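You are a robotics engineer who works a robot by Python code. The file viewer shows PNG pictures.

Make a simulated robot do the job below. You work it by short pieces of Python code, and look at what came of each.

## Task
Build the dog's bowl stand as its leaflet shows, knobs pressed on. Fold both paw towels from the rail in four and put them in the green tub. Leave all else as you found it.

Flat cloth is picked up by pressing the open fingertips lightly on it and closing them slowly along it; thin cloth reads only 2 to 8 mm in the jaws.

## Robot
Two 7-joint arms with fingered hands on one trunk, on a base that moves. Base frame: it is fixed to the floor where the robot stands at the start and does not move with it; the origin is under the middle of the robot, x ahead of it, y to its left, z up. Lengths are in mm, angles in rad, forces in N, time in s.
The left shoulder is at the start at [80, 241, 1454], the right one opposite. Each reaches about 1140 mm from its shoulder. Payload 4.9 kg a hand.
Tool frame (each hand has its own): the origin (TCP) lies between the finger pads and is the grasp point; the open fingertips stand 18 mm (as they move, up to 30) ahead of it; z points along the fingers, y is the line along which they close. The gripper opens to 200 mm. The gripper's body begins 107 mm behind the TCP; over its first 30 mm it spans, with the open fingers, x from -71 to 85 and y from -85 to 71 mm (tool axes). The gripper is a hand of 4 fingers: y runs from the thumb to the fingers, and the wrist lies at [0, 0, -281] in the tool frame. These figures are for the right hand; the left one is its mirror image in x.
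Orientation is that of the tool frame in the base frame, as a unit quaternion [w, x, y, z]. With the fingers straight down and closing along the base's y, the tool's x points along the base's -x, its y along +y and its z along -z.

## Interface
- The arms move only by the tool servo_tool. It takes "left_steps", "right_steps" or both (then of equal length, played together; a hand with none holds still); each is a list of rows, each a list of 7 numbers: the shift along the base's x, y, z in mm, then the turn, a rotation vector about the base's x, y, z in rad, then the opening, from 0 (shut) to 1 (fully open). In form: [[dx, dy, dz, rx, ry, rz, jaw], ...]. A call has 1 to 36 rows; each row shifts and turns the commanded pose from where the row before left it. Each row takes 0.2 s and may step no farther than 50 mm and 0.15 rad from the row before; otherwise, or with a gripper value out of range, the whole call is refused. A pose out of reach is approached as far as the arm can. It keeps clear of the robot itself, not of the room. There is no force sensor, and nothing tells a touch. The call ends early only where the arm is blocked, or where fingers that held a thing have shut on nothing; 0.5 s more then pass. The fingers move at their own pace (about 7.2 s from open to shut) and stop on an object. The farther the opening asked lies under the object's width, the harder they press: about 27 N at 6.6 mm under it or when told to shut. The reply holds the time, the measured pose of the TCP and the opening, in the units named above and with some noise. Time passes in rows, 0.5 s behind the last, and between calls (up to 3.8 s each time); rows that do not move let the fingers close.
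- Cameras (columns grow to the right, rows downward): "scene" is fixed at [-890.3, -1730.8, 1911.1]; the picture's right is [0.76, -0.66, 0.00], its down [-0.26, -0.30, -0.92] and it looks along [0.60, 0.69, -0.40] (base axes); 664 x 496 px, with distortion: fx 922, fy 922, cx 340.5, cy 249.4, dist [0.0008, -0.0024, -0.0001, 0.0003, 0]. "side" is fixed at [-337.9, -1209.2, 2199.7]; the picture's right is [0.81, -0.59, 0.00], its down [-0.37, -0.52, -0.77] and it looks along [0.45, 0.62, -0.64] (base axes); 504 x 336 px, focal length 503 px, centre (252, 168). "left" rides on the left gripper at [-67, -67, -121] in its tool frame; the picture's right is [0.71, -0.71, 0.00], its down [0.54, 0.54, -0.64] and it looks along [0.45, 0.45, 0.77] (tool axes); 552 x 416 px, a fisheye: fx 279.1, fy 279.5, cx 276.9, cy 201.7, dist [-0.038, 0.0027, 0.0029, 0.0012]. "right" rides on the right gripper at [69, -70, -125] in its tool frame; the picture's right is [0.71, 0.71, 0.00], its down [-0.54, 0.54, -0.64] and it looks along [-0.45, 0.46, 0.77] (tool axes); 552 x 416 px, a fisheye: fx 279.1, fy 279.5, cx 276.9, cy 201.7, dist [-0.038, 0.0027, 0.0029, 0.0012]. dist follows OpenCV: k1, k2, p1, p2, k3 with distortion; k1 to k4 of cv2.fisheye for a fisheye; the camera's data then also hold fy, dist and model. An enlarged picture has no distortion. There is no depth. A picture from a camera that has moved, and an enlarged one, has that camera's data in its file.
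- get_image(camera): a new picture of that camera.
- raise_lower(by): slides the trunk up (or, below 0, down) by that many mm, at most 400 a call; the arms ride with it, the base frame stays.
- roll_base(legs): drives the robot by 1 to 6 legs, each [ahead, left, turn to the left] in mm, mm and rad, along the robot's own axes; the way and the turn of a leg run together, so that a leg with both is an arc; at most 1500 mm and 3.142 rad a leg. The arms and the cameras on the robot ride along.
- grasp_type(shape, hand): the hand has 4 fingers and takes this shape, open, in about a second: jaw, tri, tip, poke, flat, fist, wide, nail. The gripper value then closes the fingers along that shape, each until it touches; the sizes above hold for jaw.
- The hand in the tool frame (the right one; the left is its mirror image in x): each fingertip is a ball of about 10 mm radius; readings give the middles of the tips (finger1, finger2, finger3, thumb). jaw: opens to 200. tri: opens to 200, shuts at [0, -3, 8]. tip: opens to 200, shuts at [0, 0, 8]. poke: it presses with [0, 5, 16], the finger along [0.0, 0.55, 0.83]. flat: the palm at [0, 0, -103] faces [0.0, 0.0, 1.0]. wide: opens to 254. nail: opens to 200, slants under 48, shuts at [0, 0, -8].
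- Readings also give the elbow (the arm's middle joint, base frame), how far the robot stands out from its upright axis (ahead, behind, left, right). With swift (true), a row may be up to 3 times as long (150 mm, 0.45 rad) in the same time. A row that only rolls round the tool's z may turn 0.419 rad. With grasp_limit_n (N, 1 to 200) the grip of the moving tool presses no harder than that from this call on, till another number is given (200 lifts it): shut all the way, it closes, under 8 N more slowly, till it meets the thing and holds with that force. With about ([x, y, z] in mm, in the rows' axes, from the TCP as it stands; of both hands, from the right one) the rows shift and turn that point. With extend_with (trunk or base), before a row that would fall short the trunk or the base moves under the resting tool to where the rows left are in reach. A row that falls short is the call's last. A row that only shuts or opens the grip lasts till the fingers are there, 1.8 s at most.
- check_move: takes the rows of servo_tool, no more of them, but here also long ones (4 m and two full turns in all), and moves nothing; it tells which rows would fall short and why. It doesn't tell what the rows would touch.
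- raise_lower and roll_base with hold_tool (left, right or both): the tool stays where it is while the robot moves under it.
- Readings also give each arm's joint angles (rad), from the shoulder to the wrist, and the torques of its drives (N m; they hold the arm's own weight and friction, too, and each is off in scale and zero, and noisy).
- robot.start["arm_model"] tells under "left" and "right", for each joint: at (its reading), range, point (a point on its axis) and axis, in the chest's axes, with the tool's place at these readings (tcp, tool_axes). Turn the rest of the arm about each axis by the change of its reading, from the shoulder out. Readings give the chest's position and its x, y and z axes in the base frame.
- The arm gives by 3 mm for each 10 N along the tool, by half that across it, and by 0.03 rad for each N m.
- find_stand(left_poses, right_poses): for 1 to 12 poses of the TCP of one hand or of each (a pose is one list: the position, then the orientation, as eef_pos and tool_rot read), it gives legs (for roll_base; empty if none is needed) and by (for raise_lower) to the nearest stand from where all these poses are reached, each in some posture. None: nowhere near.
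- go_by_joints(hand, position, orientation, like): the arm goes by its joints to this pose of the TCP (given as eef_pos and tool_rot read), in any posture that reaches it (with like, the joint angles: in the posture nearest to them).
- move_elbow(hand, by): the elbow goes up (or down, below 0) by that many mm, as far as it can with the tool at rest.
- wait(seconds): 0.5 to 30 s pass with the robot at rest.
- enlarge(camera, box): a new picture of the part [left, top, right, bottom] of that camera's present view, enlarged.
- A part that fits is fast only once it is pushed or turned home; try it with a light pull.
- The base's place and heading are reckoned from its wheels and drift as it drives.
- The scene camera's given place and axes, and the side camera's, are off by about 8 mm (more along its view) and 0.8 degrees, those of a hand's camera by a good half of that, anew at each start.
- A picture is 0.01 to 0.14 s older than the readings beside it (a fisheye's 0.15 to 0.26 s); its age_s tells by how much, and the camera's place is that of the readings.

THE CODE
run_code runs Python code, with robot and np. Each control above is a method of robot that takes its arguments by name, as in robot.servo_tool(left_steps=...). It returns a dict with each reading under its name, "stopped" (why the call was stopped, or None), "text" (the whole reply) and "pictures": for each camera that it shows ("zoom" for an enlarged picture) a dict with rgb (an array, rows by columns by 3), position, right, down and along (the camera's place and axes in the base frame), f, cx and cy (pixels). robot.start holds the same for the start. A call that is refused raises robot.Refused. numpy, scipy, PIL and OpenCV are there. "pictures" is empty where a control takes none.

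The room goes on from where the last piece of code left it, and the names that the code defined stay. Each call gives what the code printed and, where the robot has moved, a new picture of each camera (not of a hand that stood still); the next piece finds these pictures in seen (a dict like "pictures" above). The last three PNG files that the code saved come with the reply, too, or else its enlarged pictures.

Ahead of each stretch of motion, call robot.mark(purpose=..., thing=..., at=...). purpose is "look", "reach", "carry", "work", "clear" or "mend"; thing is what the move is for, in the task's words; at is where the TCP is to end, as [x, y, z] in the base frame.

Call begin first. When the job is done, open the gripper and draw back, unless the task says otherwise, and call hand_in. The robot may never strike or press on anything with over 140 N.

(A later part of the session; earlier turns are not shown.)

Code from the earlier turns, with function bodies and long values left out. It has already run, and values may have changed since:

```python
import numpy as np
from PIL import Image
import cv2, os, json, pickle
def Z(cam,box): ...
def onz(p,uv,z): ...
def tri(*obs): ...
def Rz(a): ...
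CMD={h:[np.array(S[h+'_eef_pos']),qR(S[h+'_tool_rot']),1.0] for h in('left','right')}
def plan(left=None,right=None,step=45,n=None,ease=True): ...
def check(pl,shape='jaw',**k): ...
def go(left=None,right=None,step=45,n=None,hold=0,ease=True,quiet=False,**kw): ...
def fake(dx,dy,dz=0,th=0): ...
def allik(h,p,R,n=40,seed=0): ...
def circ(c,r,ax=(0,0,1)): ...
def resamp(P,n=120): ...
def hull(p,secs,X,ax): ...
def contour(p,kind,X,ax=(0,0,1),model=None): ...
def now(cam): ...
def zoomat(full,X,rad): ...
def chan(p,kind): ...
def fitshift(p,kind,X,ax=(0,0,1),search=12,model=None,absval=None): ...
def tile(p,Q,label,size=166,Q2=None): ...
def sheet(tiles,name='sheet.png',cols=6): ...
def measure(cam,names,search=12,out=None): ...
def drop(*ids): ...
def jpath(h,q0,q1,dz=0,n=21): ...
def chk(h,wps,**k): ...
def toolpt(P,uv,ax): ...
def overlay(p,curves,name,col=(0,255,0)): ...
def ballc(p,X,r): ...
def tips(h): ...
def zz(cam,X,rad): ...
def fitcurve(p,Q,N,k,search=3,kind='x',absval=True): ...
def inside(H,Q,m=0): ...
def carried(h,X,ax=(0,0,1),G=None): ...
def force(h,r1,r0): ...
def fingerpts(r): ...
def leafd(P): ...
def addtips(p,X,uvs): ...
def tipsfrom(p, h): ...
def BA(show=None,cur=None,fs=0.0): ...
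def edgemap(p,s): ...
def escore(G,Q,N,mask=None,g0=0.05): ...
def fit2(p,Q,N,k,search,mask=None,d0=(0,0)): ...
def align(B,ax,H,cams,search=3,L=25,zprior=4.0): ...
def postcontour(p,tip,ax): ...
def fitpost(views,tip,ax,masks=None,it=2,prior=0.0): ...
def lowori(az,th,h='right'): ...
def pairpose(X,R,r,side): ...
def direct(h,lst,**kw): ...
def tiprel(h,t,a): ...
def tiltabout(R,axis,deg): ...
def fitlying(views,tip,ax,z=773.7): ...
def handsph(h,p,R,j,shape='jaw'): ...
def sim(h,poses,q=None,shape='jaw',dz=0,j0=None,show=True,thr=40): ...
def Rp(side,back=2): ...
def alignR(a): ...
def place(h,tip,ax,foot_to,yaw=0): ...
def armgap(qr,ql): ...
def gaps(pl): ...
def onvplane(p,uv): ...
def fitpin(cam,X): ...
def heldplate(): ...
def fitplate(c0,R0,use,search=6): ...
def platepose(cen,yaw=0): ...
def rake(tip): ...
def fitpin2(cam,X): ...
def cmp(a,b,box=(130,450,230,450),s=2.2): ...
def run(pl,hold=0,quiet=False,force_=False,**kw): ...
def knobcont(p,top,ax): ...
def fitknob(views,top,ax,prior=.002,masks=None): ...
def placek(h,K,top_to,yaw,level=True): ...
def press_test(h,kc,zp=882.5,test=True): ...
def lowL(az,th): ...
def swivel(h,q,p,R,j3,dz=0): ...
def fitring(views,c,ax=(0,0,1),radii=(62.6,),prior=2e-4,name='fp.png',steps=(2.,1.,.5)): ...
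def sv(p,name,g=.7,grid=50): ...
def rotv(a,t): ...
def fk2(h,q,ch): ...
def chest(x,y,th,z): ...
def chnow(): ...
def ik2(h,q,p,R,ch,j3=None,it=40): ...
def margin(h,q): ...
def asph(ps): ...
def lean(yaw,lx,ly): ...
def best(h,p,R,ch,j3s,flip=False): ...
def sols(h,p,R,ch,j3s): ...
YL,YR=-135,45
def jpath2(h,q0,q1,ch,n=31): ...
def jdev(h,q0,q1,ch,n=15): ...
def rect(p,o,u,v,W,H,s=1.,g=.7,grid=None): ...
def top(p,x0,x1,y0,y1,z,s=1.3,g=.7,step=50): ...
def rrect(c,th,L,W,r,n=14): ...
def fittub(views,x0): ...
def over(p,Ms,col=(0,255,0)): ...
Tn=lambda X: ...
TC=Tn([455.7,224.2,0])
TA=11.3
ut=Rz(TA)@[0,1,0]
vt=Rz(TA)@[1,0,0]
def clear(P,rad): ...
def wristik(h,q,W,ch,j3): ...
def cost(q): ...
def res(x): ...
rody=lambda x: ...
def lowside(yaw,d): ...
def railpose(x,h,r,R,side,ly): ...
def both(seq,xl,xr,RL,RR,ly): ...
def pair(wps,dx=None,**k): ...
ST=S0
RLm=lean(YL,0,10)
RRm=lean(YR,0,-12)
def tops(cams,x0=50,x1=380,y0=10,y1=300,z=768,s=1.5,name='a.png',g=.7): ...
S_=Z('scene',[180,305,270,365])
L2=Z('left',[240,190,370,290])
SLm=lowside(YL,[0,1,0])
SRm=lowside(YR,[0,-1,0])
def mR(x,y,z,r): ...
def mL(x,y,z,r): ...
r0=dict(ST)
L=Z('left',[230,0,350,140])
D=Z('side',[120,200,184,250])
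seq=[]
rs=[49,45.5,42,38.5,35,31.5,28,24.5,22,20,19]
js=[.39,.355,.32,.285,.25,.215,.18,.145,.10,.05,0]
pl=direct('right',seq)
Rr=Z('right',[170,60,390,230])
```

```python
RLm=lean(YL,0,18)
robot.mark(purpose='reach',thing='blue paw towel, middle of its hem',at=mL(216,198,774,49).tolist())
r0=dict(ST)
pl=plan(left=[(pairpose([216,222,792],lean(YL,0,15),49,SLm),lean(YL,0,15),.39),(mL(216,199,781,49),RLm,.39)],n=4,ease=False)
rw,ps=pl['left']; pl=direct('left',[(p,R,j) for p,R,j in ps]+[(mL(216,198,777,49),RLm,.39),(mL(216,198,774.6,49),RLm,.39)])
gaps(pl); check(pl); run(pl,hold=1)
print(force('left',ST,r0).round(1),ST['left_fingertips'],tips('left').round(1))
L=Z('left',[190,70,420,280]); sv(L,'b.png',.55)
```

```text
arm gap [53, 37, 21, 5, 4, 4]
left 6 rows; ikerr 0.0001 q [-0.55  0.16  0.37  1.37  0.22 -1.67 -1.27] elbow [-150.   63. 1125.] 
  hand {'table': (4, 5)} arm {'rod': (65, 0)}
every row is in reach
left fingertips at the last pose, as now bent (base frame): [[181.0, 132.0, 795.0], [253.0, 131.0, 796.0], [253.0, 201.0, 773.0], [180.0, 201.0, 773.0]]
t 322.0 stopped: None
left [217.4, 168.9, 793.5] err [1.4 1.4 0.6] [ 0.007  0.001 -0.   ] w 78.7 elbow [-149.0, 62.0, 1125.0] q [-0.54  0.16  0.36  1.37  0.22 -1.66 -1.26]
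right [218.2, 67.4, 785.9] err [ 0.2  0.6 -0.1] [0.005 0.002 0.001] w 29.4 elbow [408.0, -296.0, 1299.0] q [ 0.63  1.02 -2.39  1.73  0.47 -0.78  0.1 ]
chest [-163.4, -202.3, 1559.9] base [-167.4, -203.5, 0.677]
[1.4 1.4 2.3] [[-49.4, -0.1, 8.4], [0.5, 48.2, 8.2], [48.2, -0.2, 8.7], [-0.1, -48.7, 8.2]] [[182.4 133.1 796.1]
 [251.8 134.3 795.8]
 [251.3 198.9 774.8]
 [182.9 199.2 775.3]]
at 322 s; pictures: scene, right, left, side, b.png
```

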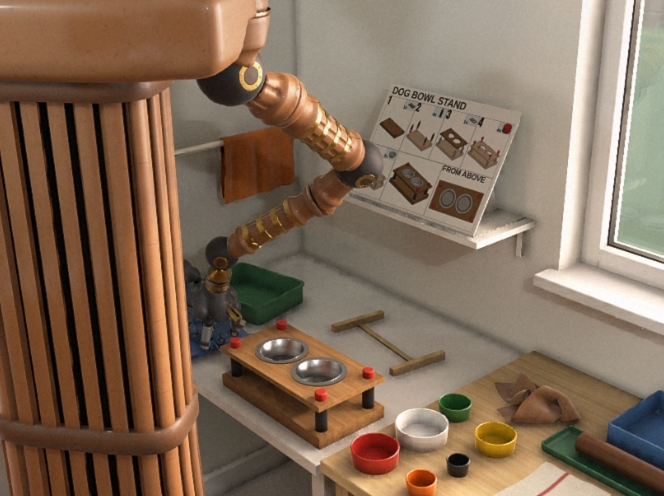

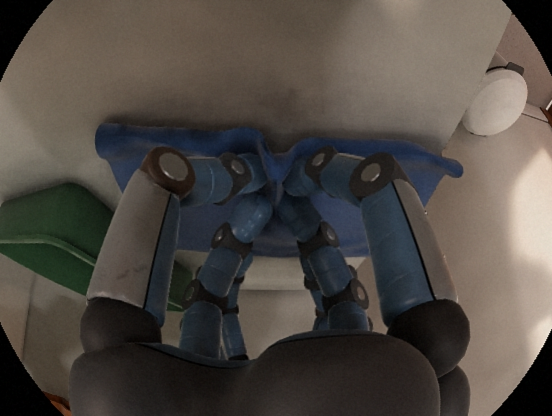

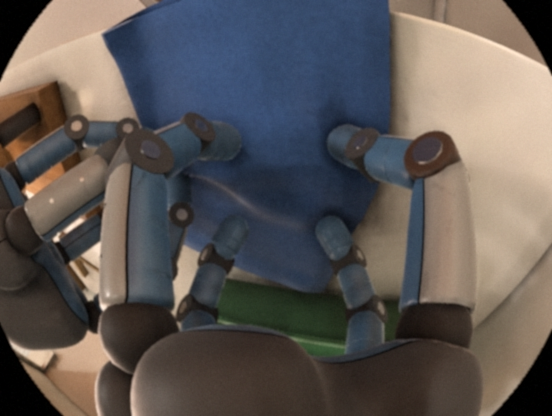

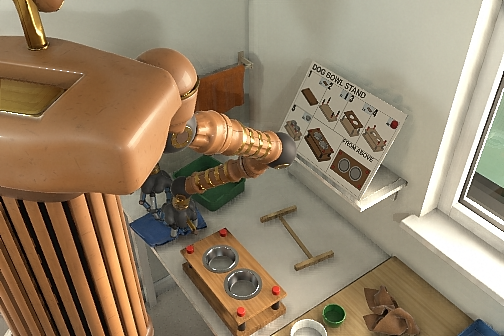

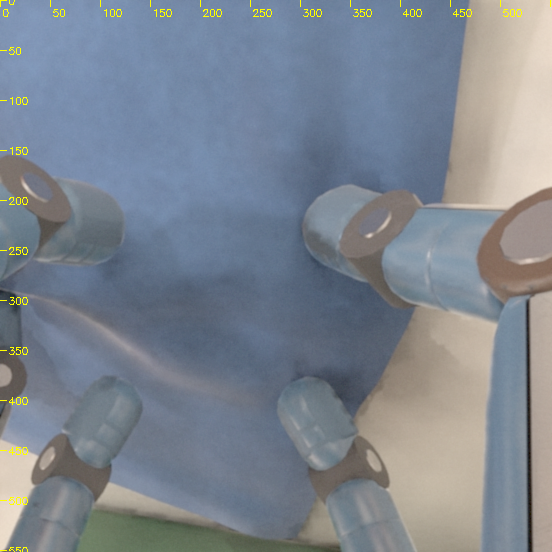

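```python
print(ST['right_fingertips'])
seq=[]
rs=[48,45,42,38.5,35,31.5,28,24.5,22,20,19]; js=[.375,.35,.32,.285,.25,.215,.18,.145,.10,.05,0]; zs_=[773.6]*6+[773.4,773.1,772.8,772.6,772.6]
for i,(r_,j,z) in enumerate(zip(rs,js,zs_)):
    R=lean(YL,0,18-4*min(1,i/8)); seq.append((pairpose([216,198,z],R,r_,SLm),R,j))
pl=direct('left',seq); run(pl,hold=3)
print(force('left',ST,r0).round(1),ST['left_fingertips'],tips('left').round(1)); print(ST['right_fingertips'],tips('right').round(1))
L=Z('left',[190,70,420,280]); Rr=Z('right',[170,60,390,230]); Image.fromarray(np.hstack([sv(L,None,.55),sv(Rr,None,.55)])).save('b.png')
tops(['left','side'],s=1.5,z=765)
```

```text
[[15.7, 1.8, 4.1], [1.4, 14.6, 2.9], [-15.7, -0.6, 3.6], [0.1, -19.3, 5.2]]
t 325.5 stopped: None
left [217.0, 189.0, 783.5] err [ 1.   2.1 -0.1] [0.004 0.    0.002] w 35.0 elbow [-149.0, 64.0, 1125.0] q [-0.53  0.16  0.35  1.35  0.16 -1.62 -1.28]
right [217.9, 67.2, 786.2] err [-0.1  0.4  0.2] [0.005 0.002 0.001] w 21.7 elbow [408.0, -296.0, 1299.0] q [ 0.63  1.02 -2.39  1.73  0.47 -0.78  0.1 ]
chest [-163.5, -202.3, 1559.9] base [-167.4, -203.5, 0.677]
[0.4 1.1 2.7] [[-17.8, 0.3, 3.6], [-0.4, 17.1, 3.1], [19.5, 1.0, 4.0], [0.5, -20.9, 5.2]] [[204.7 175.7 783.1]
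 [228.8 176.3 783.4]
 [231.5 200.8 776.5]
 [202.5 202.4 774.8]]
[[14.7, 2.6, 5.0], [1.1, 12.6, 4.6], [-15.2, -1.3, 5.1], [-0.5, -17.0, 5.8]] [[205.7  60.6 778.8]
 [208.2  76.4 784.4]
 [229.6  78.1 784.4]
 [230.3  57.9 777. ]]
at 325 s; pictures: scene, right, left, side, b.png, a.png
```

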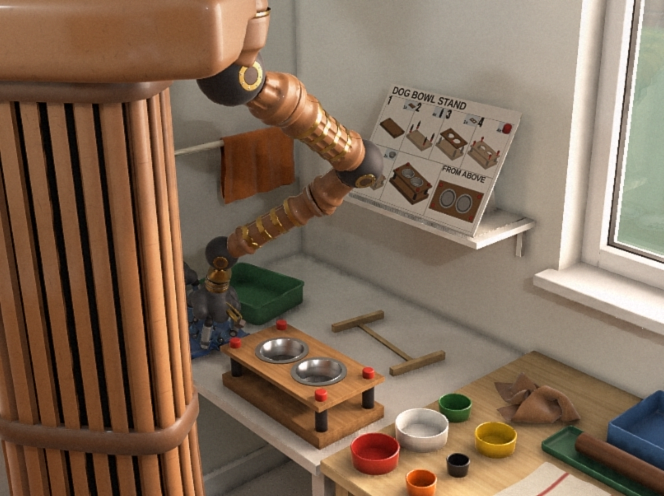

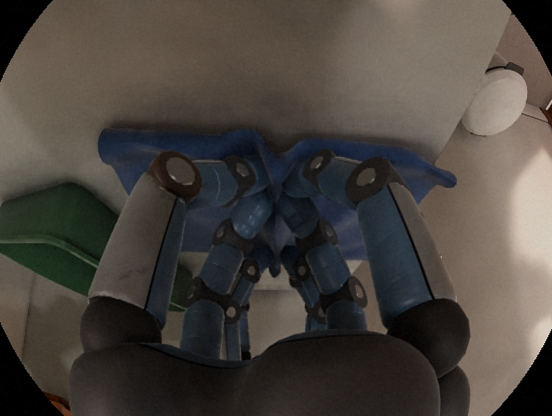

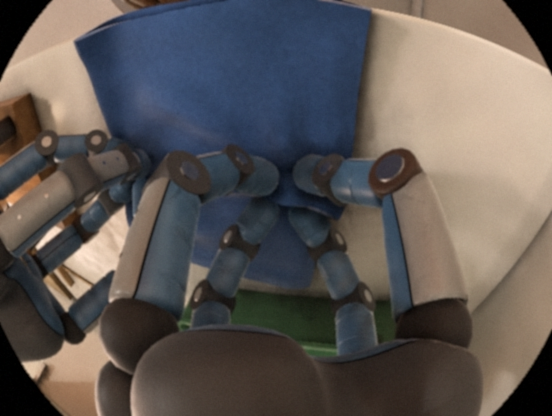

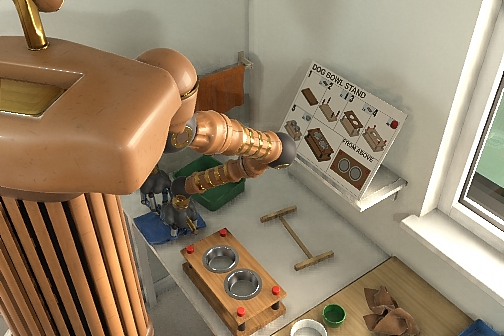

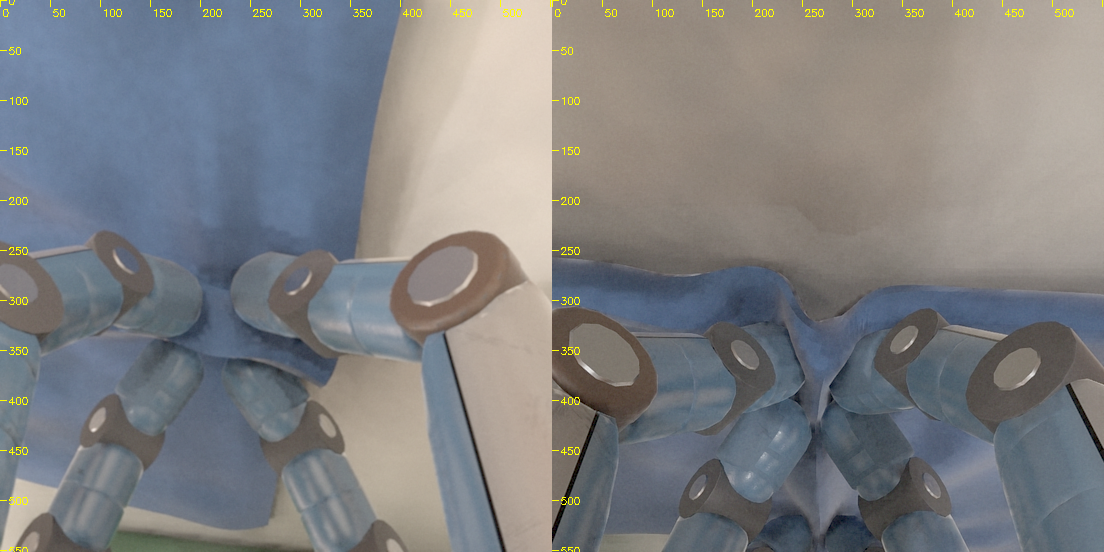

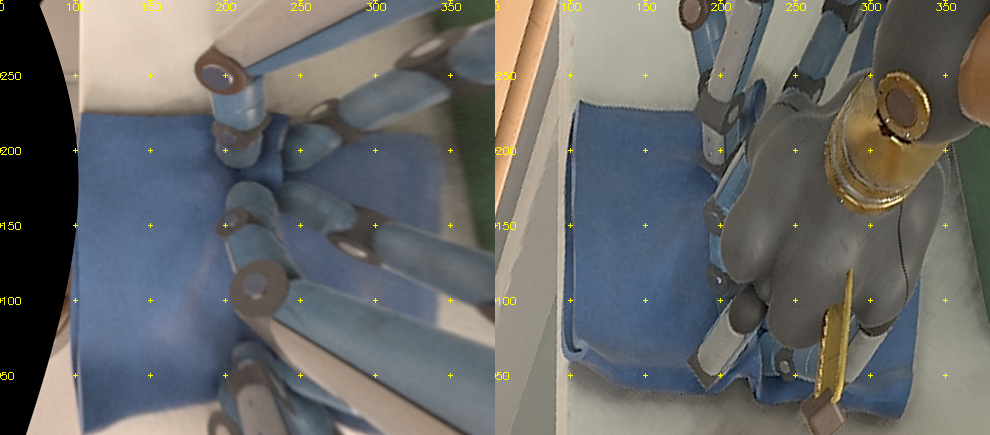

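```python
D=Z('side',[124,196,214,256]); S_=Z('scene',[180,305,270,365]); La=Z('left',[60,0,160,90]); Lb=Z('left',[320,0,410,70]); Lc=Z('left',[180,225,340,310]); Ra=Z('right',[80,110,170,220]); Rb=Z('right',[395,135,470,215])
Image.fromarray(np.hstack([cv2.resize(sv(D,None,.6),None,fx=1.5,fy=1.5,interpolation=cv2.INTER_CUBIC)[:498],sv(S_,None,.6)])).save('a.png')
Image.fromarray(np.hstack([sv(p,None,.5) for p in(La,Lb,Lc)])).save('b.png'); Image.fromarray(np.hstack([sv(p,None,.5) for p in(Ra,Rb)])).save('c.png')
```

```text
at 325 s; pictures: a.png, b.png, c.png
```

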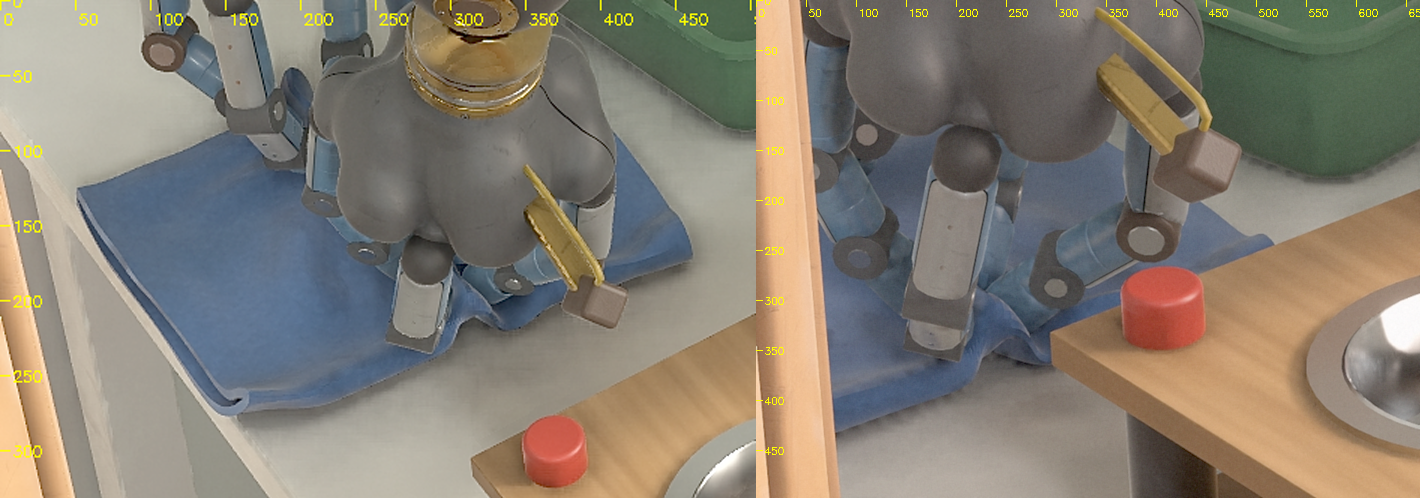

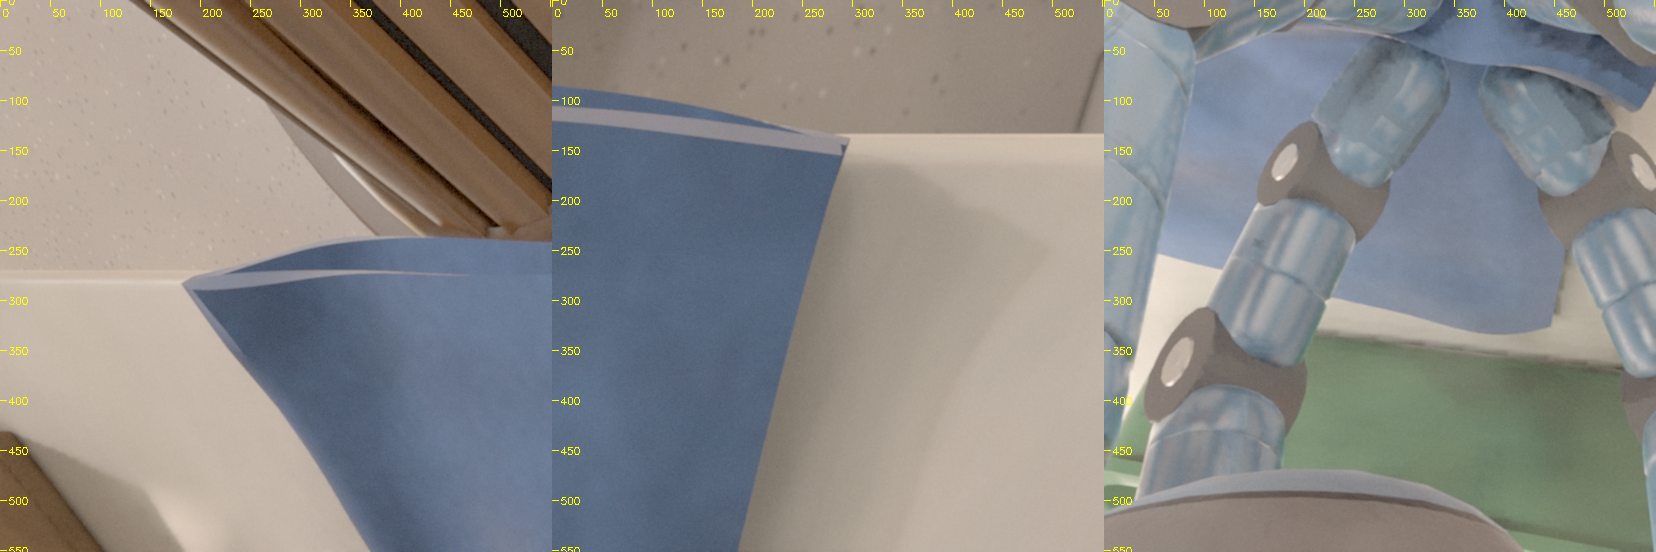

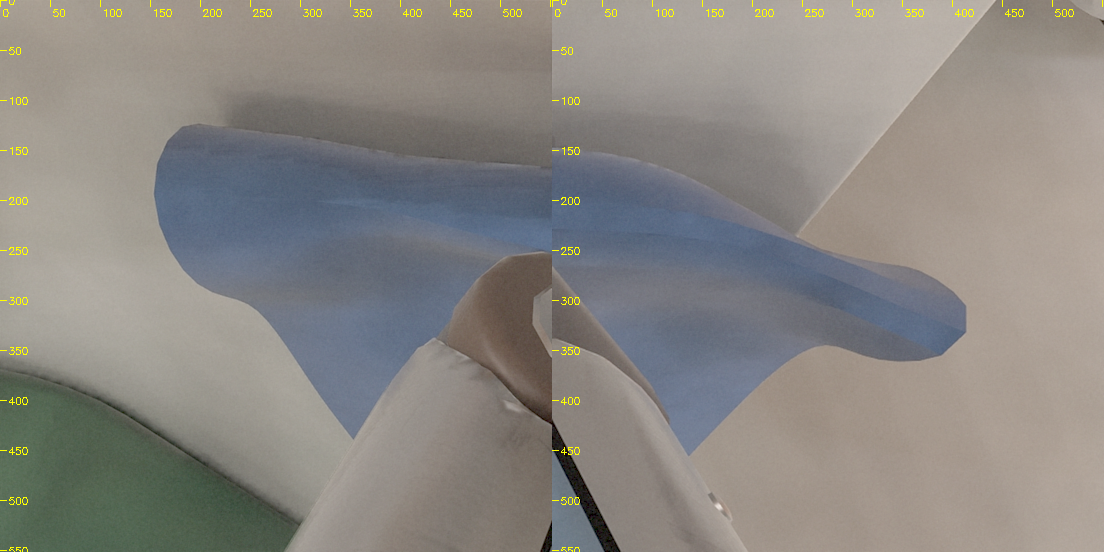

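```python
print('near hem top',tri((Lb,(294,146)),(D,(53,127))))
print('near fold',tri((La,(188,285)),(D,(163,268)),(Rb,(412,325))))
print('far fold',tri((Ra,(160,165)),(D,(461,165))))
print('far hem',onz(Lc,(447,326),764).round(1),onz(Lc,(447,326),768).round(1))
print('far edge',[onz(Lc,uv,767).round() for uv in((60,256),(240,299),(400,334))],[onz(D,uv,768).round() for uv in((410,88),(445,138))])
print('near edge top',[onz(D,uv,768).round() for uv in((53,127),(85,170),(110,205),(135,252))],'bottom',[onz(D,uv,763).round() for uv in((55,140),(85,183),(110,220),(138,260))])
print('ridge end',tri((Lc,(537,110)),(D,(196,46))))
```

```text
near hem top (array([104.183, 224.914, 770.558]), [0.4, 0.4])
near fold (array([103.275,  43.759, 787.888]), [2.1, 2.6, 0.9])
far fold (array([316.797,  16.037, 777.801]), [0.6, 0.6])
far hem [335.4 211.7 764. ] [329.3 211.8 768. ]
far edge [array([340.,  87., 767.]), array([341., 148., 767.]), array([340., 198., 767.])] [array([332., 111., 768.]), array([326.,  53., 768.])]
near edge top [array([105., 227., 768.]), array([105., 175., 768.]), array([104., 134., 768.]), array([ 98.,  85., 768.])] bottom [array([102., 220., 763.]), array([101., 169., 763.]), array([ 99., 126., 763.]), array([ 98.,  81., 763.])]
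ridge end (array([220.371, 222.269, 788.751]), [1.2, 1.2])
at 325 s; pictures: none, as the robot has not moved
```

```python
robot.mark(purpose='mend',thing='blue paw towel, pinch on the true middle',at=[212,70,786])
Rq_=lean(YR,0,-18)
pl=direct('right',[(pairpose([218,56.5,776.5],Rq_,23,SRm),Rq_,.14),(pairpose([216,56,780],Rq_,30,SRm),Rq_,.21),(pairpose([212.5,55,781],Rq_,37,SRm),Rq_,.28)])
run(pl,hold=1); print(tips('right').round(1))
D=Z('side',[124,196,214,256]); Ra=Z('right',[70,100,160,210]); Rb=Z('right',[395,115,485,215]); Rr=Z('right',[170,60,390,230])
sv(D,'a.png',.6); Image.fromarray(np.hstack([sv(p,None,.5) for p in(Ra,Rr,Rb)])).save('c.png')
```

```text
t 326.7 stopped: None
left [217.2, 189.1, 783.5] err [ 1.2  2.2 -0.1] [ 0.004 -0.002  0.002] w 32.9 elbow [-149.0, 64.0, 1125.0] q [-0.53  0.16  0.35  1.35  0.16 -1.62 -1.28]
right [212.4, 77.8, 796.3] err [-0.1  0.4 -0.4] [0.005 0.002 0.001] w 57.4 elbow [408.0, -289.0, 1301.0] q [ 0.61  1.02 -2.37  1.74  0.48 -0.81  0.1 ]
chest [-163.3, -202.1, 1559.9] base [-167.4, -203.5, 0.677]
[[186.2  55.7 780.2]
 [186.6 105.1 796.3]
 [239.1 105.7 796.5]
 [239.   54.6 779.5]]
at 327 s; pictures: scene, right, side, a.png, c.png
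```

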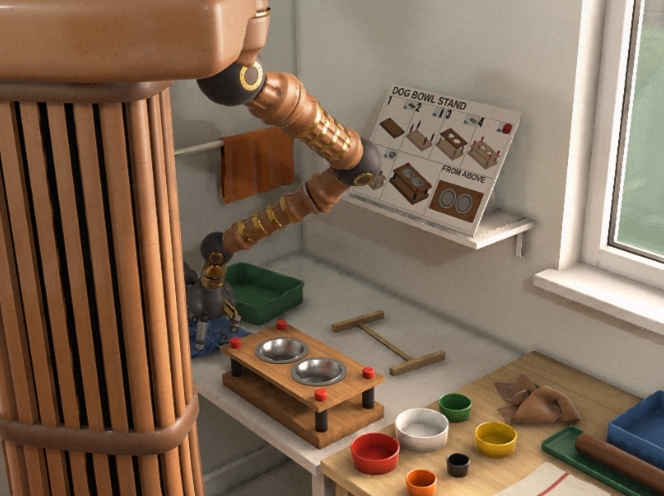

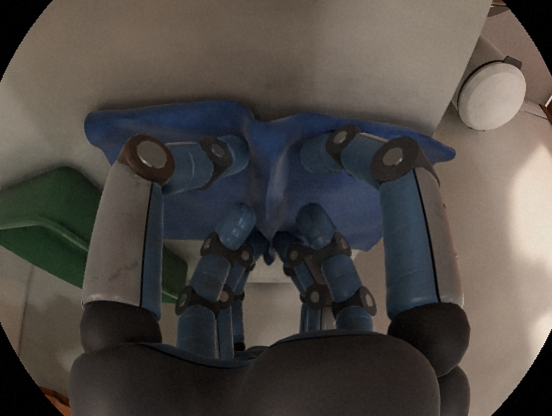

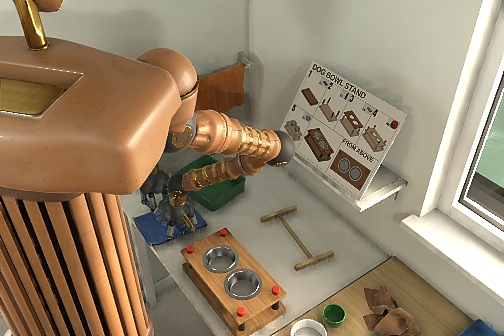

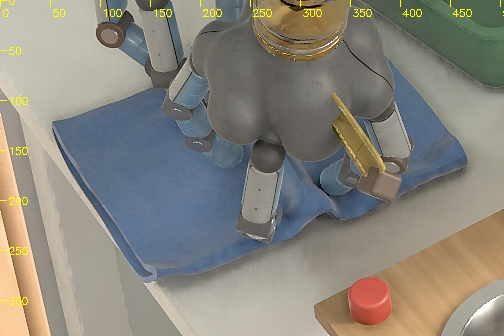

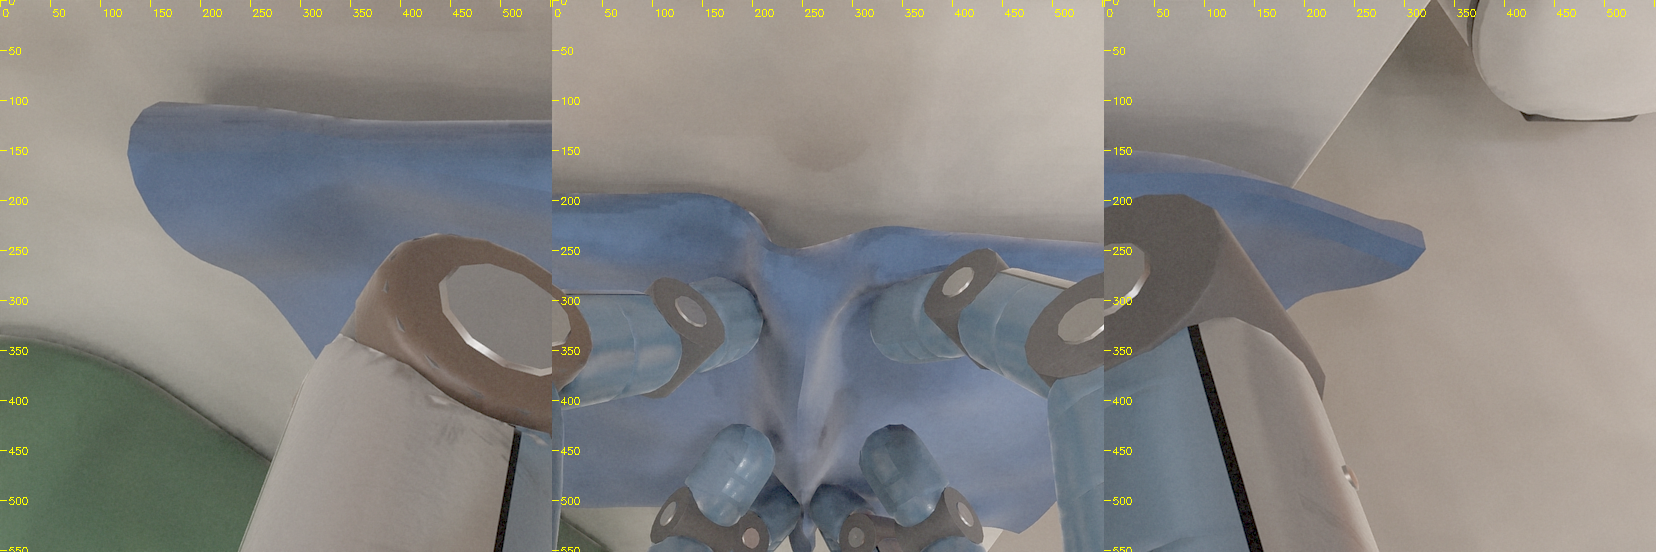

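```python
a=tri((D,(156,272)),(Rb,(320,245))); b=tri((Ra,(131,135)),(D,(467,158))); print(a,b)
print('far edge',[onz(D,uv,768).round() for uv in((412,85),(446,131))],onz(Ra,(316,358),768).round())
print('near edge',[onz(D,uv,768).round() for uv in((53,123),(85,170),(105,207),(128,252))],'bottom',[onz(D,uv,763).round() for uv in((55,137),(80,183),(104,224),(130,262))])
```

```text
(array([ 96.76 ,  46.752, 782.012]), [0.7, 0.7]) (array([323.883,  19.346, 778.005]), [0.7, 0.7])
far edge [array([335., 113., 768.]), array([330.,  59., 768.])] [337.  77. 768.]
near edge [array([107., 231., 768.]), array([105., 175., 768.]), array([100., 135., 768.]), array([ 94.,  88., 768.])] bottom [array([104., 222., 763.]), array([ 98., 171., 763.]), array([ 94., 125., 763.]), array([ 93.,  83., 763.])]
at 327 s; pictures: none, as the robot has not moved
```

```python
robot.mark(purpose='reach',thing='blue paw towel, middle of its fold',at=[211.5,66,785])
seq=[(38,.28,777),(38,.28,773.8),(35,.25,773.6),(31.5,.215,773.6),(28,.18,773.4),(24.5,.145,773.1),(22,.10,772.8),(20,.05,772.6),(19,0,772.6)]
pl=direct('right',[(pairpose([211.5,54,z],Rq_,r_,SRm),Rq_,j) for r_,j,z in seq]); run(pl,hold=3)
print(ST['right_fingertips'],tips('right').round(1))
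D=Z('side',[124,196,214,256]); Rr=Z('right',[170,60,390,230])
sv(D,'a.png',.6); sv(Rr,'c.png',.5)
```

```text
t 329.7 stopped: None
left [217.2, 188.9, 783.5] err [ 1.2  2.  -0.1] [ 0.004 -0.002  0.001] w 32.9 elbow [-149.0, 64.0, 1125.0] q [-0.53  0.16  0.35  1.35  0.16 -1.62 -1.28]
right [212.2, 64.6, 784.9] err [0.7 0.3 0.5] [ 0.004 -0.001 -0.002] w 33.2 elbow [405.0, -299.0, 1295.0] q [ 0.64  1.   -2.39  1.73  0.45 -0.8   0.1 ]
chest [-163.5, -202.4, 1559.9] base [-167.4, -203.5, 0.677]
[[17.6, 1.8, 4.9], [0.4, 15.5, 3.8], [-18.8, -0.2, 4.2], [-0.4, -20.3, 4.8]] [[198.5  55.5 776.7]
 [201.   76.  784.6]
 [225.7  78.4 785. ]
 [226.8  52.7 776. ]]
at 330 s; pictures: scene, right, side, a.png, c.png
```

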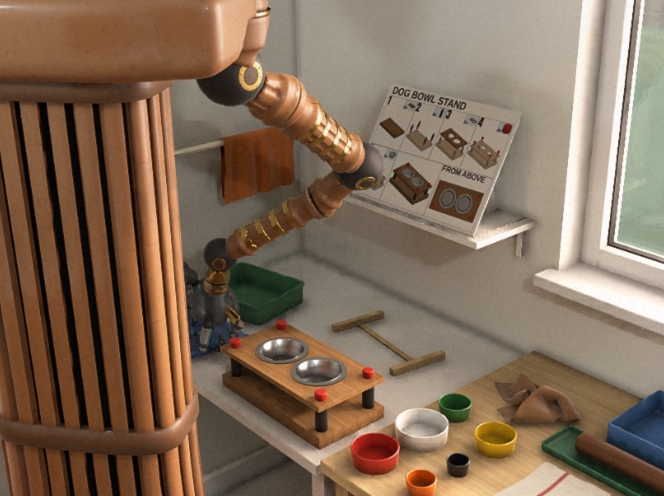

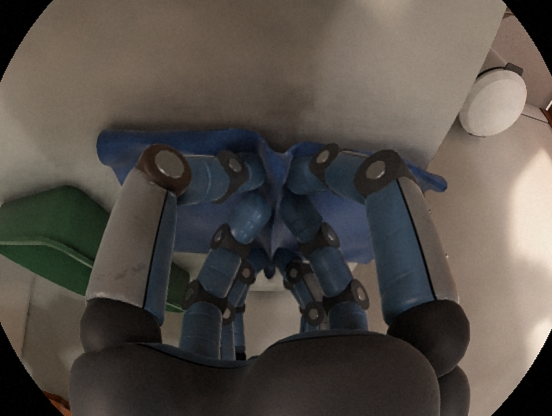

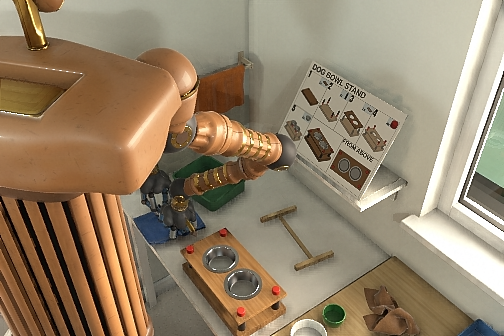

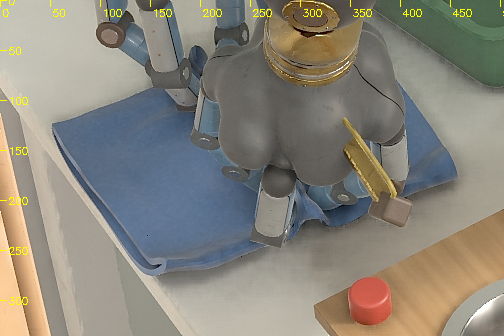

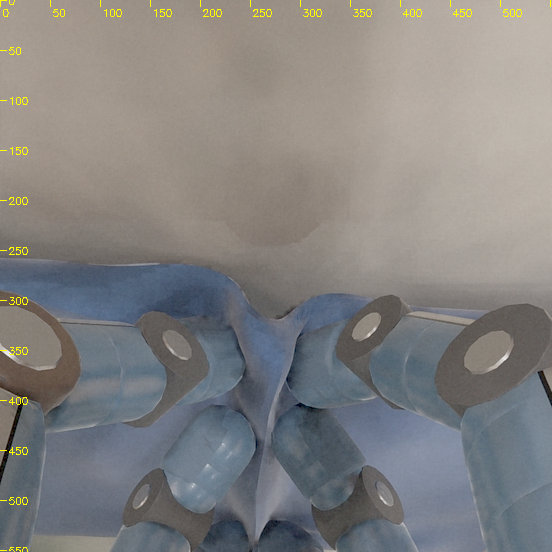

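```python
pl_,pr_=CMD['left'][0].copy(),CMD['right'][0].copy(); dd=pl_-pr_; SP=np.linalg.norm(dd[:2])+3; H0=np.degrees(np.arctan2(dd[1],dd[0]))-90; M0=(pl_+pr_)/2; print(SP,H0,M0)
def pk(wps,**k):
    """waypoints (middle, heading of the ridge from +y, lean across it, left lean, right lean, jaw)"""
    Lw=[];Rw=[]
    for m,hd,lx,ll,lr,j in wps:
        Rh=Rz(hd); u=Rh@[0,1,0]; Rx_=rotv([0,1,0],np.radians(lx))
        Lw.append((np.array(m,float)+u*SP/2,Rh@Rx_@lean(YL,0,ll),j)); Rw.append((np.array(m,float)-u*SP/2,Rh@Rx_@lean(YR,0,lr),j))
    return plan(left=Lw,right=Rw,**k)
pl=pk([(M0+[0,0,25],H0+1,0,14,-18,0),(M0+[5,8,90],2,-2,12,-17,0),(M0+[50,45,152],TA,-8,8,-16,0)],n=14)
check(pl,j0=.05); gaps(pl)
robot.mark(purpose='work',thing='fold the blue paw towel in four',at=(M0+[50,45,152]).tolist())
run(pl,hold=2)
for h in('left','right'): print(ST[h+'_fingertips'])
D=Z('side',[120,170,220,250]); sv(D,'a.png',.6)
```

```text
125.67665015003244 -2.1021837771619687 [213.75  125.602 783.986]
left 14 rows; ikerr 0.0002 q [-0.53  0.16  0.36  1.73  0.12 -1.79 -1.07] elbow [-151.   64. 1125.] 
  hand {'table': (10, 0), 'rod': (27, 13)} arm {'rod': (25, 13)}
right 14 rows; ikerr 0.0003 q [ 0.49  1.39 -2.32  1.95  0.68 -0.85  0.03] elbow [ 464. -230. 1454.] 
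  hand {'table': (11, 0), 'post4': (34, 0), 'top': (17, 0)} arm {}
every row is in reach
left fingertips at the last pose, as now bent (base frame): [[243.0, 219.0, 932.0], [266.0, 225.0, 935.0], [265.0, 248.0, 932.0], [237.0, 244.0, 926.0]]
right fingertips at the last pose, as now bent (base frame): [[265.0, 98.0, 926.0], [263.0, 120.0, 933.0], [286.0, 126.0, 937.0], [294.0, 101.0, 928.0]]
arm gap [22, 23, 23, 23, 22, 21, 19, 18, 17, 17, 16, 16, 16, 16]
t 333.0 stopped: None
left [252.3, 233.2, 934.4] err [ 0.9  1.  -1.6] [ 0.002 -0.    -0.002] w 31.9 elbow [-152.0, 64.0, 1124.0] q [-0.52  0.16  0.34  1.74  0.13 -1.79 -1.07]
right [276.0, 110.2, 935.2] err [-0.1  1.2 -0.8] [0.007 0.005 0.   ] w 26.7 elbow [465.0, -254.0, 1427.0] q [ 0.54  1.33 -2.28  1.96  0.68 -0.91 -0.05]
chest [-162.6, -201.4, 1559.3] base [-167.4, -203.5, 0.677]
[[-16.2, -0.6, 3.3], [1.3, 15.4, 3.4], [17.2, 1.6, 5.6], [0.4, -19.9, 5.3]]
[[15.3, 3.0, 4.0], [0.5, 14.5, 3.4], [-14.6, -1.9, 4.1], [-0.1, -18.5, 6.0]]
at 333 s; pictures: scene, right, left, side, a.png
```

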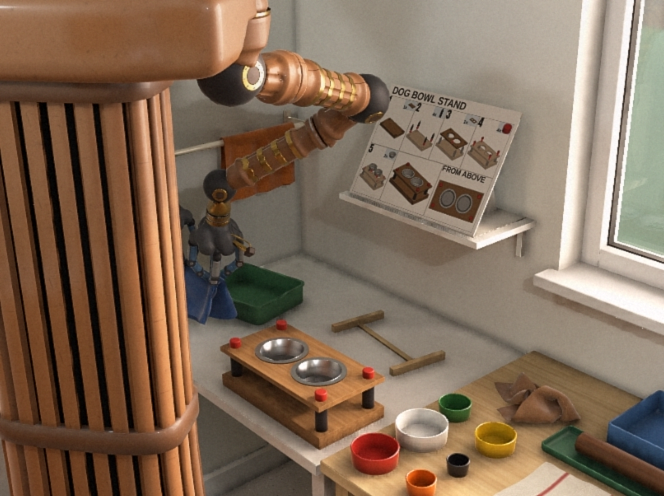

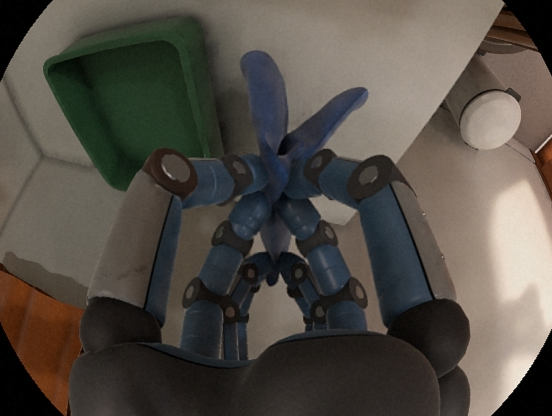

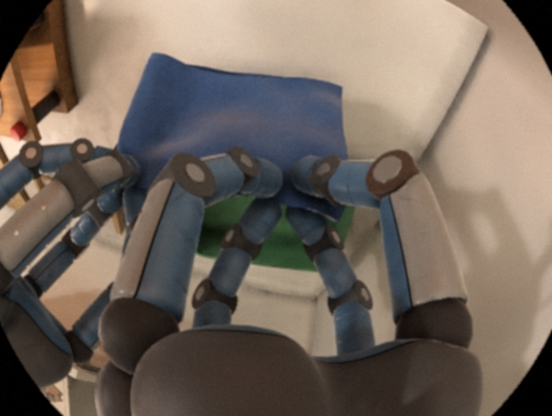

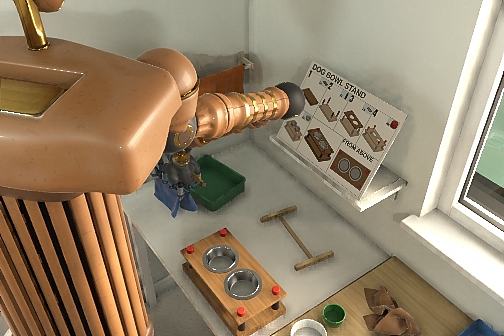

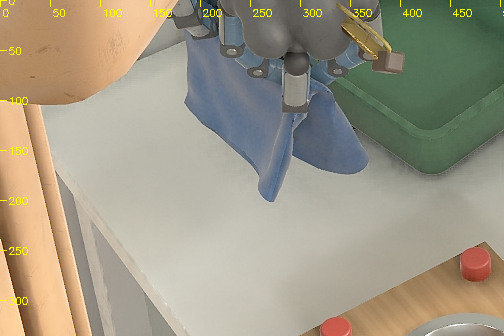

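```python
FR_=now('right'); FL_=now('left')
tubc=lambda X:np.array([(np.array(X)-TC)@vt,(np.array(X)-TC)@ut,X[2]]).round()
for n_,obs in(('far fold',((D,(364,165)),(FR_,(252,53)))),('near fold',((D,(272,200)),(FR_,(365,93)))),('near hem',((D,(185,104)),(FL_,(342,87))))):
    X,e=tri(*obs); print(n_,tubc(X),e)
print('hands',tubc(ST['left_eef_pos']),tubc(ST['right_eef_pos']))
def tp(s,u,z): return TC+s*vt+u*ut+[0,0,z]
S0=dict(ST); C0={h:[v[0].copy(),v[1].copy(),v[2]] for h,v in CMD.items()}
U0=-3
WP=[(tp(-135,U0,918),TA,-14,5,-15,0),(tp(-70,U0,880),TA,-14,2,-15,0),(tp(-10,U0,848),TA,-14,0,-15,0),(tp(30,U0,826),TA,-14,0,-15,0),(tp(45,U0,814),TA,-14,0,-15,0)]
pl=pk(WP,n=18)
for dz in(0,-80,-140):
    print(dz)
    for h in pl: sim(h,pl[h][1],j0=.05,dz=dz)
gaps(pl)
```

```text
far fold [-162. -100.  807.] [0.6, 0.6]
near fold [-261.  -83.  823.] [1.8, 1.8]
near hem [-222.   92.  808.] [1.3, 1.3]
hands [-199.   55.  934.] [-200.  -70.  935.]
0
left 18 rows; ikerr 0.0001 q [-0.41  0.8   0.28  0.42 -0.16 -0.96 -1.  ] elbow [  74.  139. 1275.] 
  hand {'table': (34, 17), 'rod': (27, 1), 'orange': (16, 17), 'tub': (21, 17)} arm {'rod': (26, 2), 'orange': (25, 17)}
right 18 rows; ikerr 0.0003 q [ 0.42  1.23 -2.32  1.18  1.06 -0.49 -0.63] elbow [ 433. -205. 1382.] 
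  hand {'table': (33, 17), 'tub': (4, 17)} arm {}
-80
left 18 rows; ikerr 0.0002 q [-0.47  0.67  0.28  0.85 -0.12 -1.27 -1.02] elbow [  43.  111. 1155.] 
  hand {'table': (34, 17), 'rod': (27, 1), 'orange': (16, 17), 'tub': (21, 17)} arm {'rod': (26, 2), 'orange': (25, 17)}
right 18 rows; ikerr 0.0001 q [ 0.48  1.37 -2.3   1.39  1.06 -0.58 -0.57] elbow [ 462. -226. 1363.] 
  hand {'table': (33, 17), 'tub': (4, 17)} arm {}
-140
left 18 rows; ikerr 0.0092 q [-0.07  0.7  -0.55  1.02  0.33 -1.4  -0.74] elbow [  12.  197. 1099.] 
  hand {'table': (34, 17), 'rod': (27, 1), 'orange': (16, 17), 'tub': (21, 17)} arm {'rod': (26, 2), 'orange': (25, 17)}
right 18 rows; ikerr 0.0001 q [ 0.51  1.47 -2.27  1.51  1.1  -0.63 -0.55] elbow [ 475. -237. 1350.] 
  hand {'table': (33, 17), 'tub': (4, 17)} arm {}
arm gap [15, 15, 14, 13, 12, 12, 12, 11, 11, 11, 10, 10, 10, 9, 9, 9, 9, 9]
at 334 s; pictures: none, as the robot has not moved
```

```python
U0=1
WP=[(tp(-135,U0-2,925),TA,-14,5,-15,0),(tp(-70,U0,888),TA,-16,2,-14,0),(tp(-10,U0,852),TA,-16,1,-14,0),(tp(30,U0,828),TA,-16,1,-14,0),(tp(46,U0,815),TA,-16,1,-14,0)]
pl=pk(WP,n=20); check(pl,j0=.05); gaps(pl)
robot.mark(purpose='carry',thing='folded blue paw towel into the green tub',at=tp(46,U0,815).tolist())
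run(pl,hold=2)
for h in('left','right'): print(ST[h+'_fingertips'])
D=Z('side',[150,130,270,230]); sv(D,'a.png',.6); S_=Z('scene',[180,240,320,345]); sv(S_,'b.png',.6)
```

```text
left 20 rows; ikerr 0.0001 q [-0.41  0.75  0.29  0.5  -0.12 -0.97 -1.05] elbow [  61.  135. 1259.] 
  hand {'table': (35, 19), 'rod': (26, 2), 'orange': (16, 19), 'tub': (16, 19)} arm {'rod': (25, 3), 'orange': (28, 19)}
right 20 rows; ikerr 0.0003 q [ 0.4   1.22 -2.32  1.18  0.98 -0.53 -0.56] elbow [ 431. -200. 1380.] 
  hand {'table': (33, 19), 'tub': (7, 19)} arm {}
every row is in reach
left fingertips at the last pose, as now bent (base frame): [[484.0, 279.0, 808.0], [506.0, 283.0, 815.0], [504.0, 304.0, 813.0], [477.0, 303.0, 805.0]]
right fingertips at the last pose, as now bent (base frame): [[507.0, 159.0, 805.0], [504.0, 176.0, 810.0], [526.0, 180.0, 816.0], [533.0, 160.0, 809.0]]
arm gap [15, 15, 14, 13, 13, 12, 11, 11, 10, 10, 10, 10, 9, 9, 9, 9, 9, 9, 9, 9]
t 338.5 stopped: None
left [494.4, 291.2, 812.0] err [ 3.1  1.2 -3. ] [-0.002  0.    -0.005] w 31.9 elbow [67.0, 136.0, 1266.0] q [-0.41  0.77  0.31  0.47 -0.13 -0.95 -1.06]
right [516.1, 167.5, 813.8] err [ 0.2  0.8 -1.2] [0.004 0.002 0.002] w 26.7 elbow [428.0, -227.0, 1354.0] q [ 0.47  1.15 -2.2   1.19  0.91 -0.61 -0.65]
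chest [-160.4, -200.9, 1559.9] base [-167.4, -203.5, 0.677]
[[-16.2, -0.6, 3.3], [1.3, 15.4, 3.4], [17.2, 1.6, 5.6], [0.4, -19.9, 5.3]]
[[15.3, 3.0, 4.0], [0.0, 13.4, 4.0], [-16.2, -1.9, 5.0], [-0.3, -18.5, 5.8]]
at 339 s; pictures: scene, right, left, side, a.png, b.png
```

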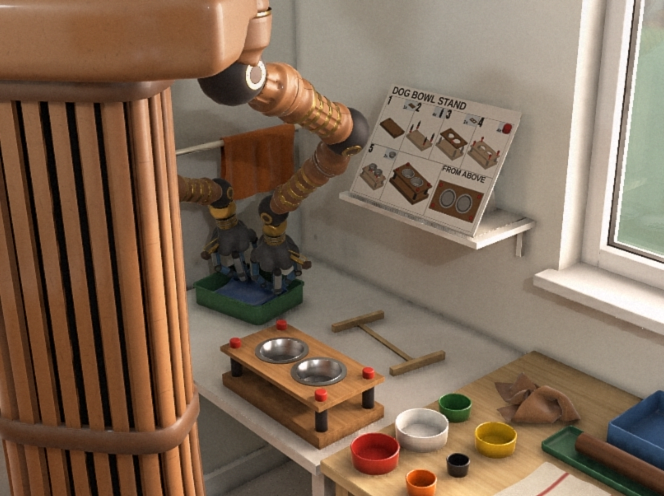

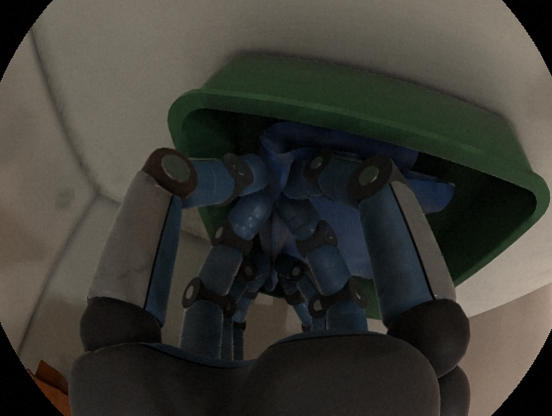

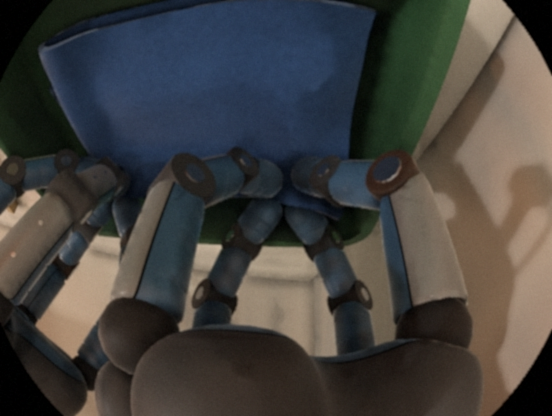

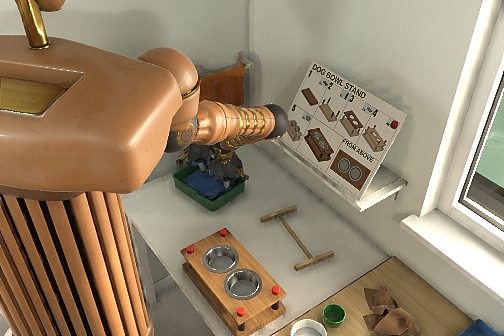

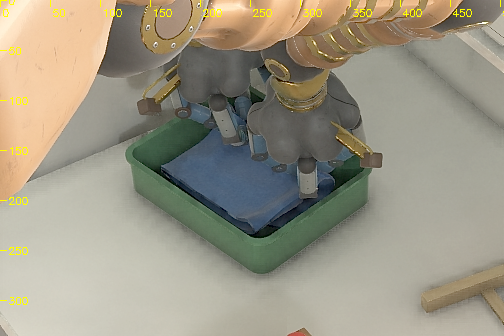

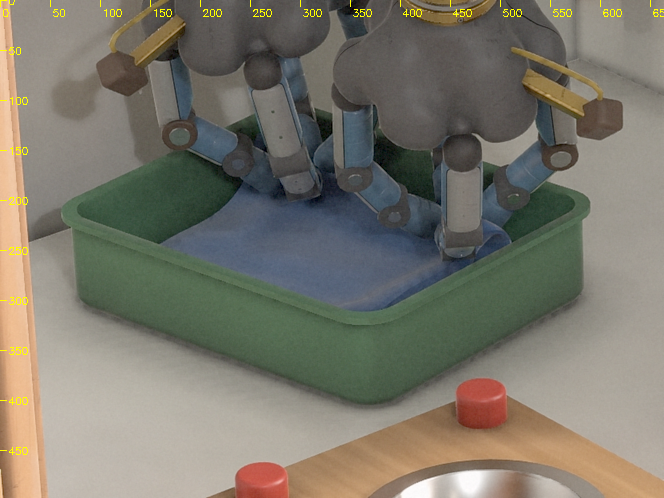

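```python
Rr=Z('right',[330,110,480,250]); La=Z('left',[20,0,150,110]); Lb=Z('left',[290,0,400,90]); D=Z('side',[178,160,250,214])
Image.fromarray(np.hstack([sv(Rr,None,.45),sv(La,None,.5),sv(Lb,None,.5)])).save('a.png'); sv(D,'b.png',.55)
```

```text
at 339 s; pictures: a.png, b.png
```

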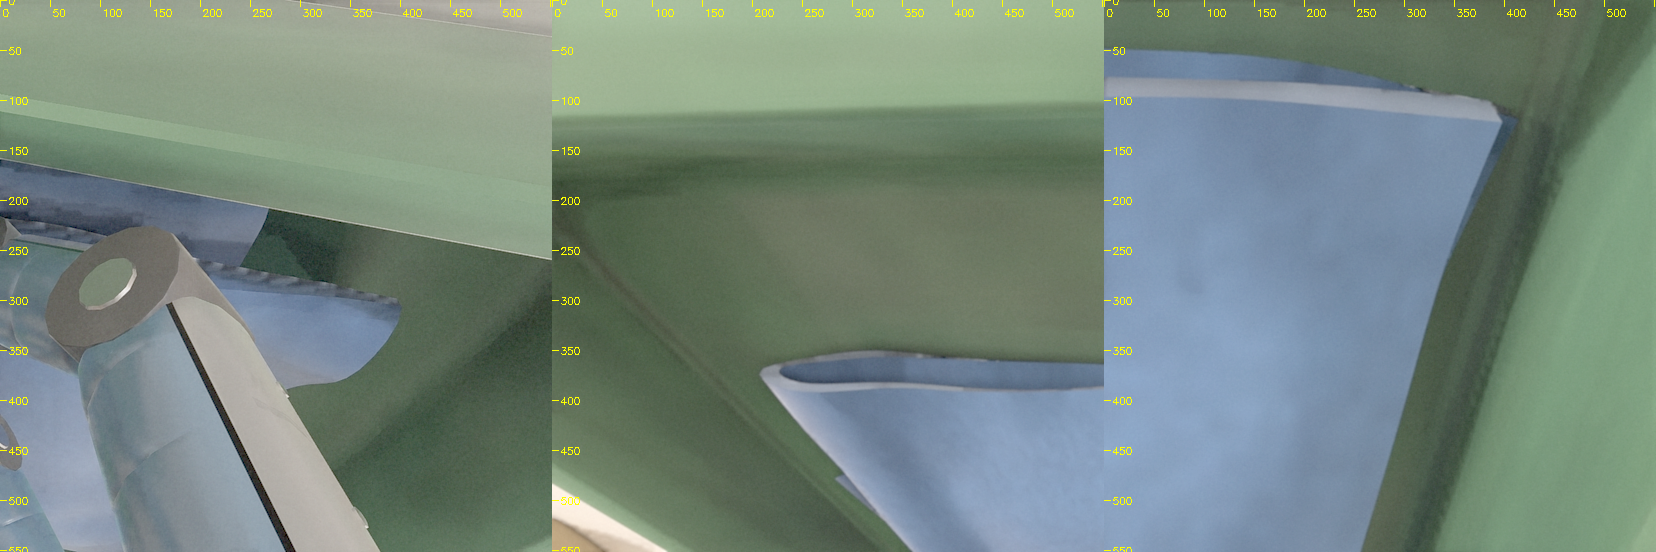

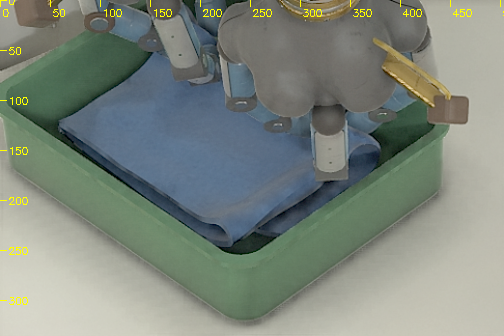

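```python
for n_,obs in(('top fold corner',((D,(232,240)),(La,(212,374)),(Rr,(398,305)))),('top hem corner',((D,(59,124)),(Lb,(392,110)))),('bottom fold corner',((La,(285,478)),(D,(257,233)))),('bottom fold corner2',((La,(285,478)),(Rr,(270,205))))):
    X,e=tri(*obs); print(n_,tubc(X),e)
print(tubc(onz(Rr,(268,208),775)),tubc(onz(Rr,(242,263),775)),tubc(onz(Lb,(413,119),768)))
```

```text
top fold corner [-65. -79. 786.] [1.3, 1.0, 0.8]
top hem corner [-57. 106. 774.] [0.3, 0.3]
bottom fold corner [-42. -84. 786.] [6.8, 6.8]
bottom fold corner2 [-32. -96. 781.] [0.1, 0.1]
[-34. -90. 775.] [-36. -74. 775.] [-55. 110. 768.]
at 339 s; pictures: none, as the robot has not moved
```

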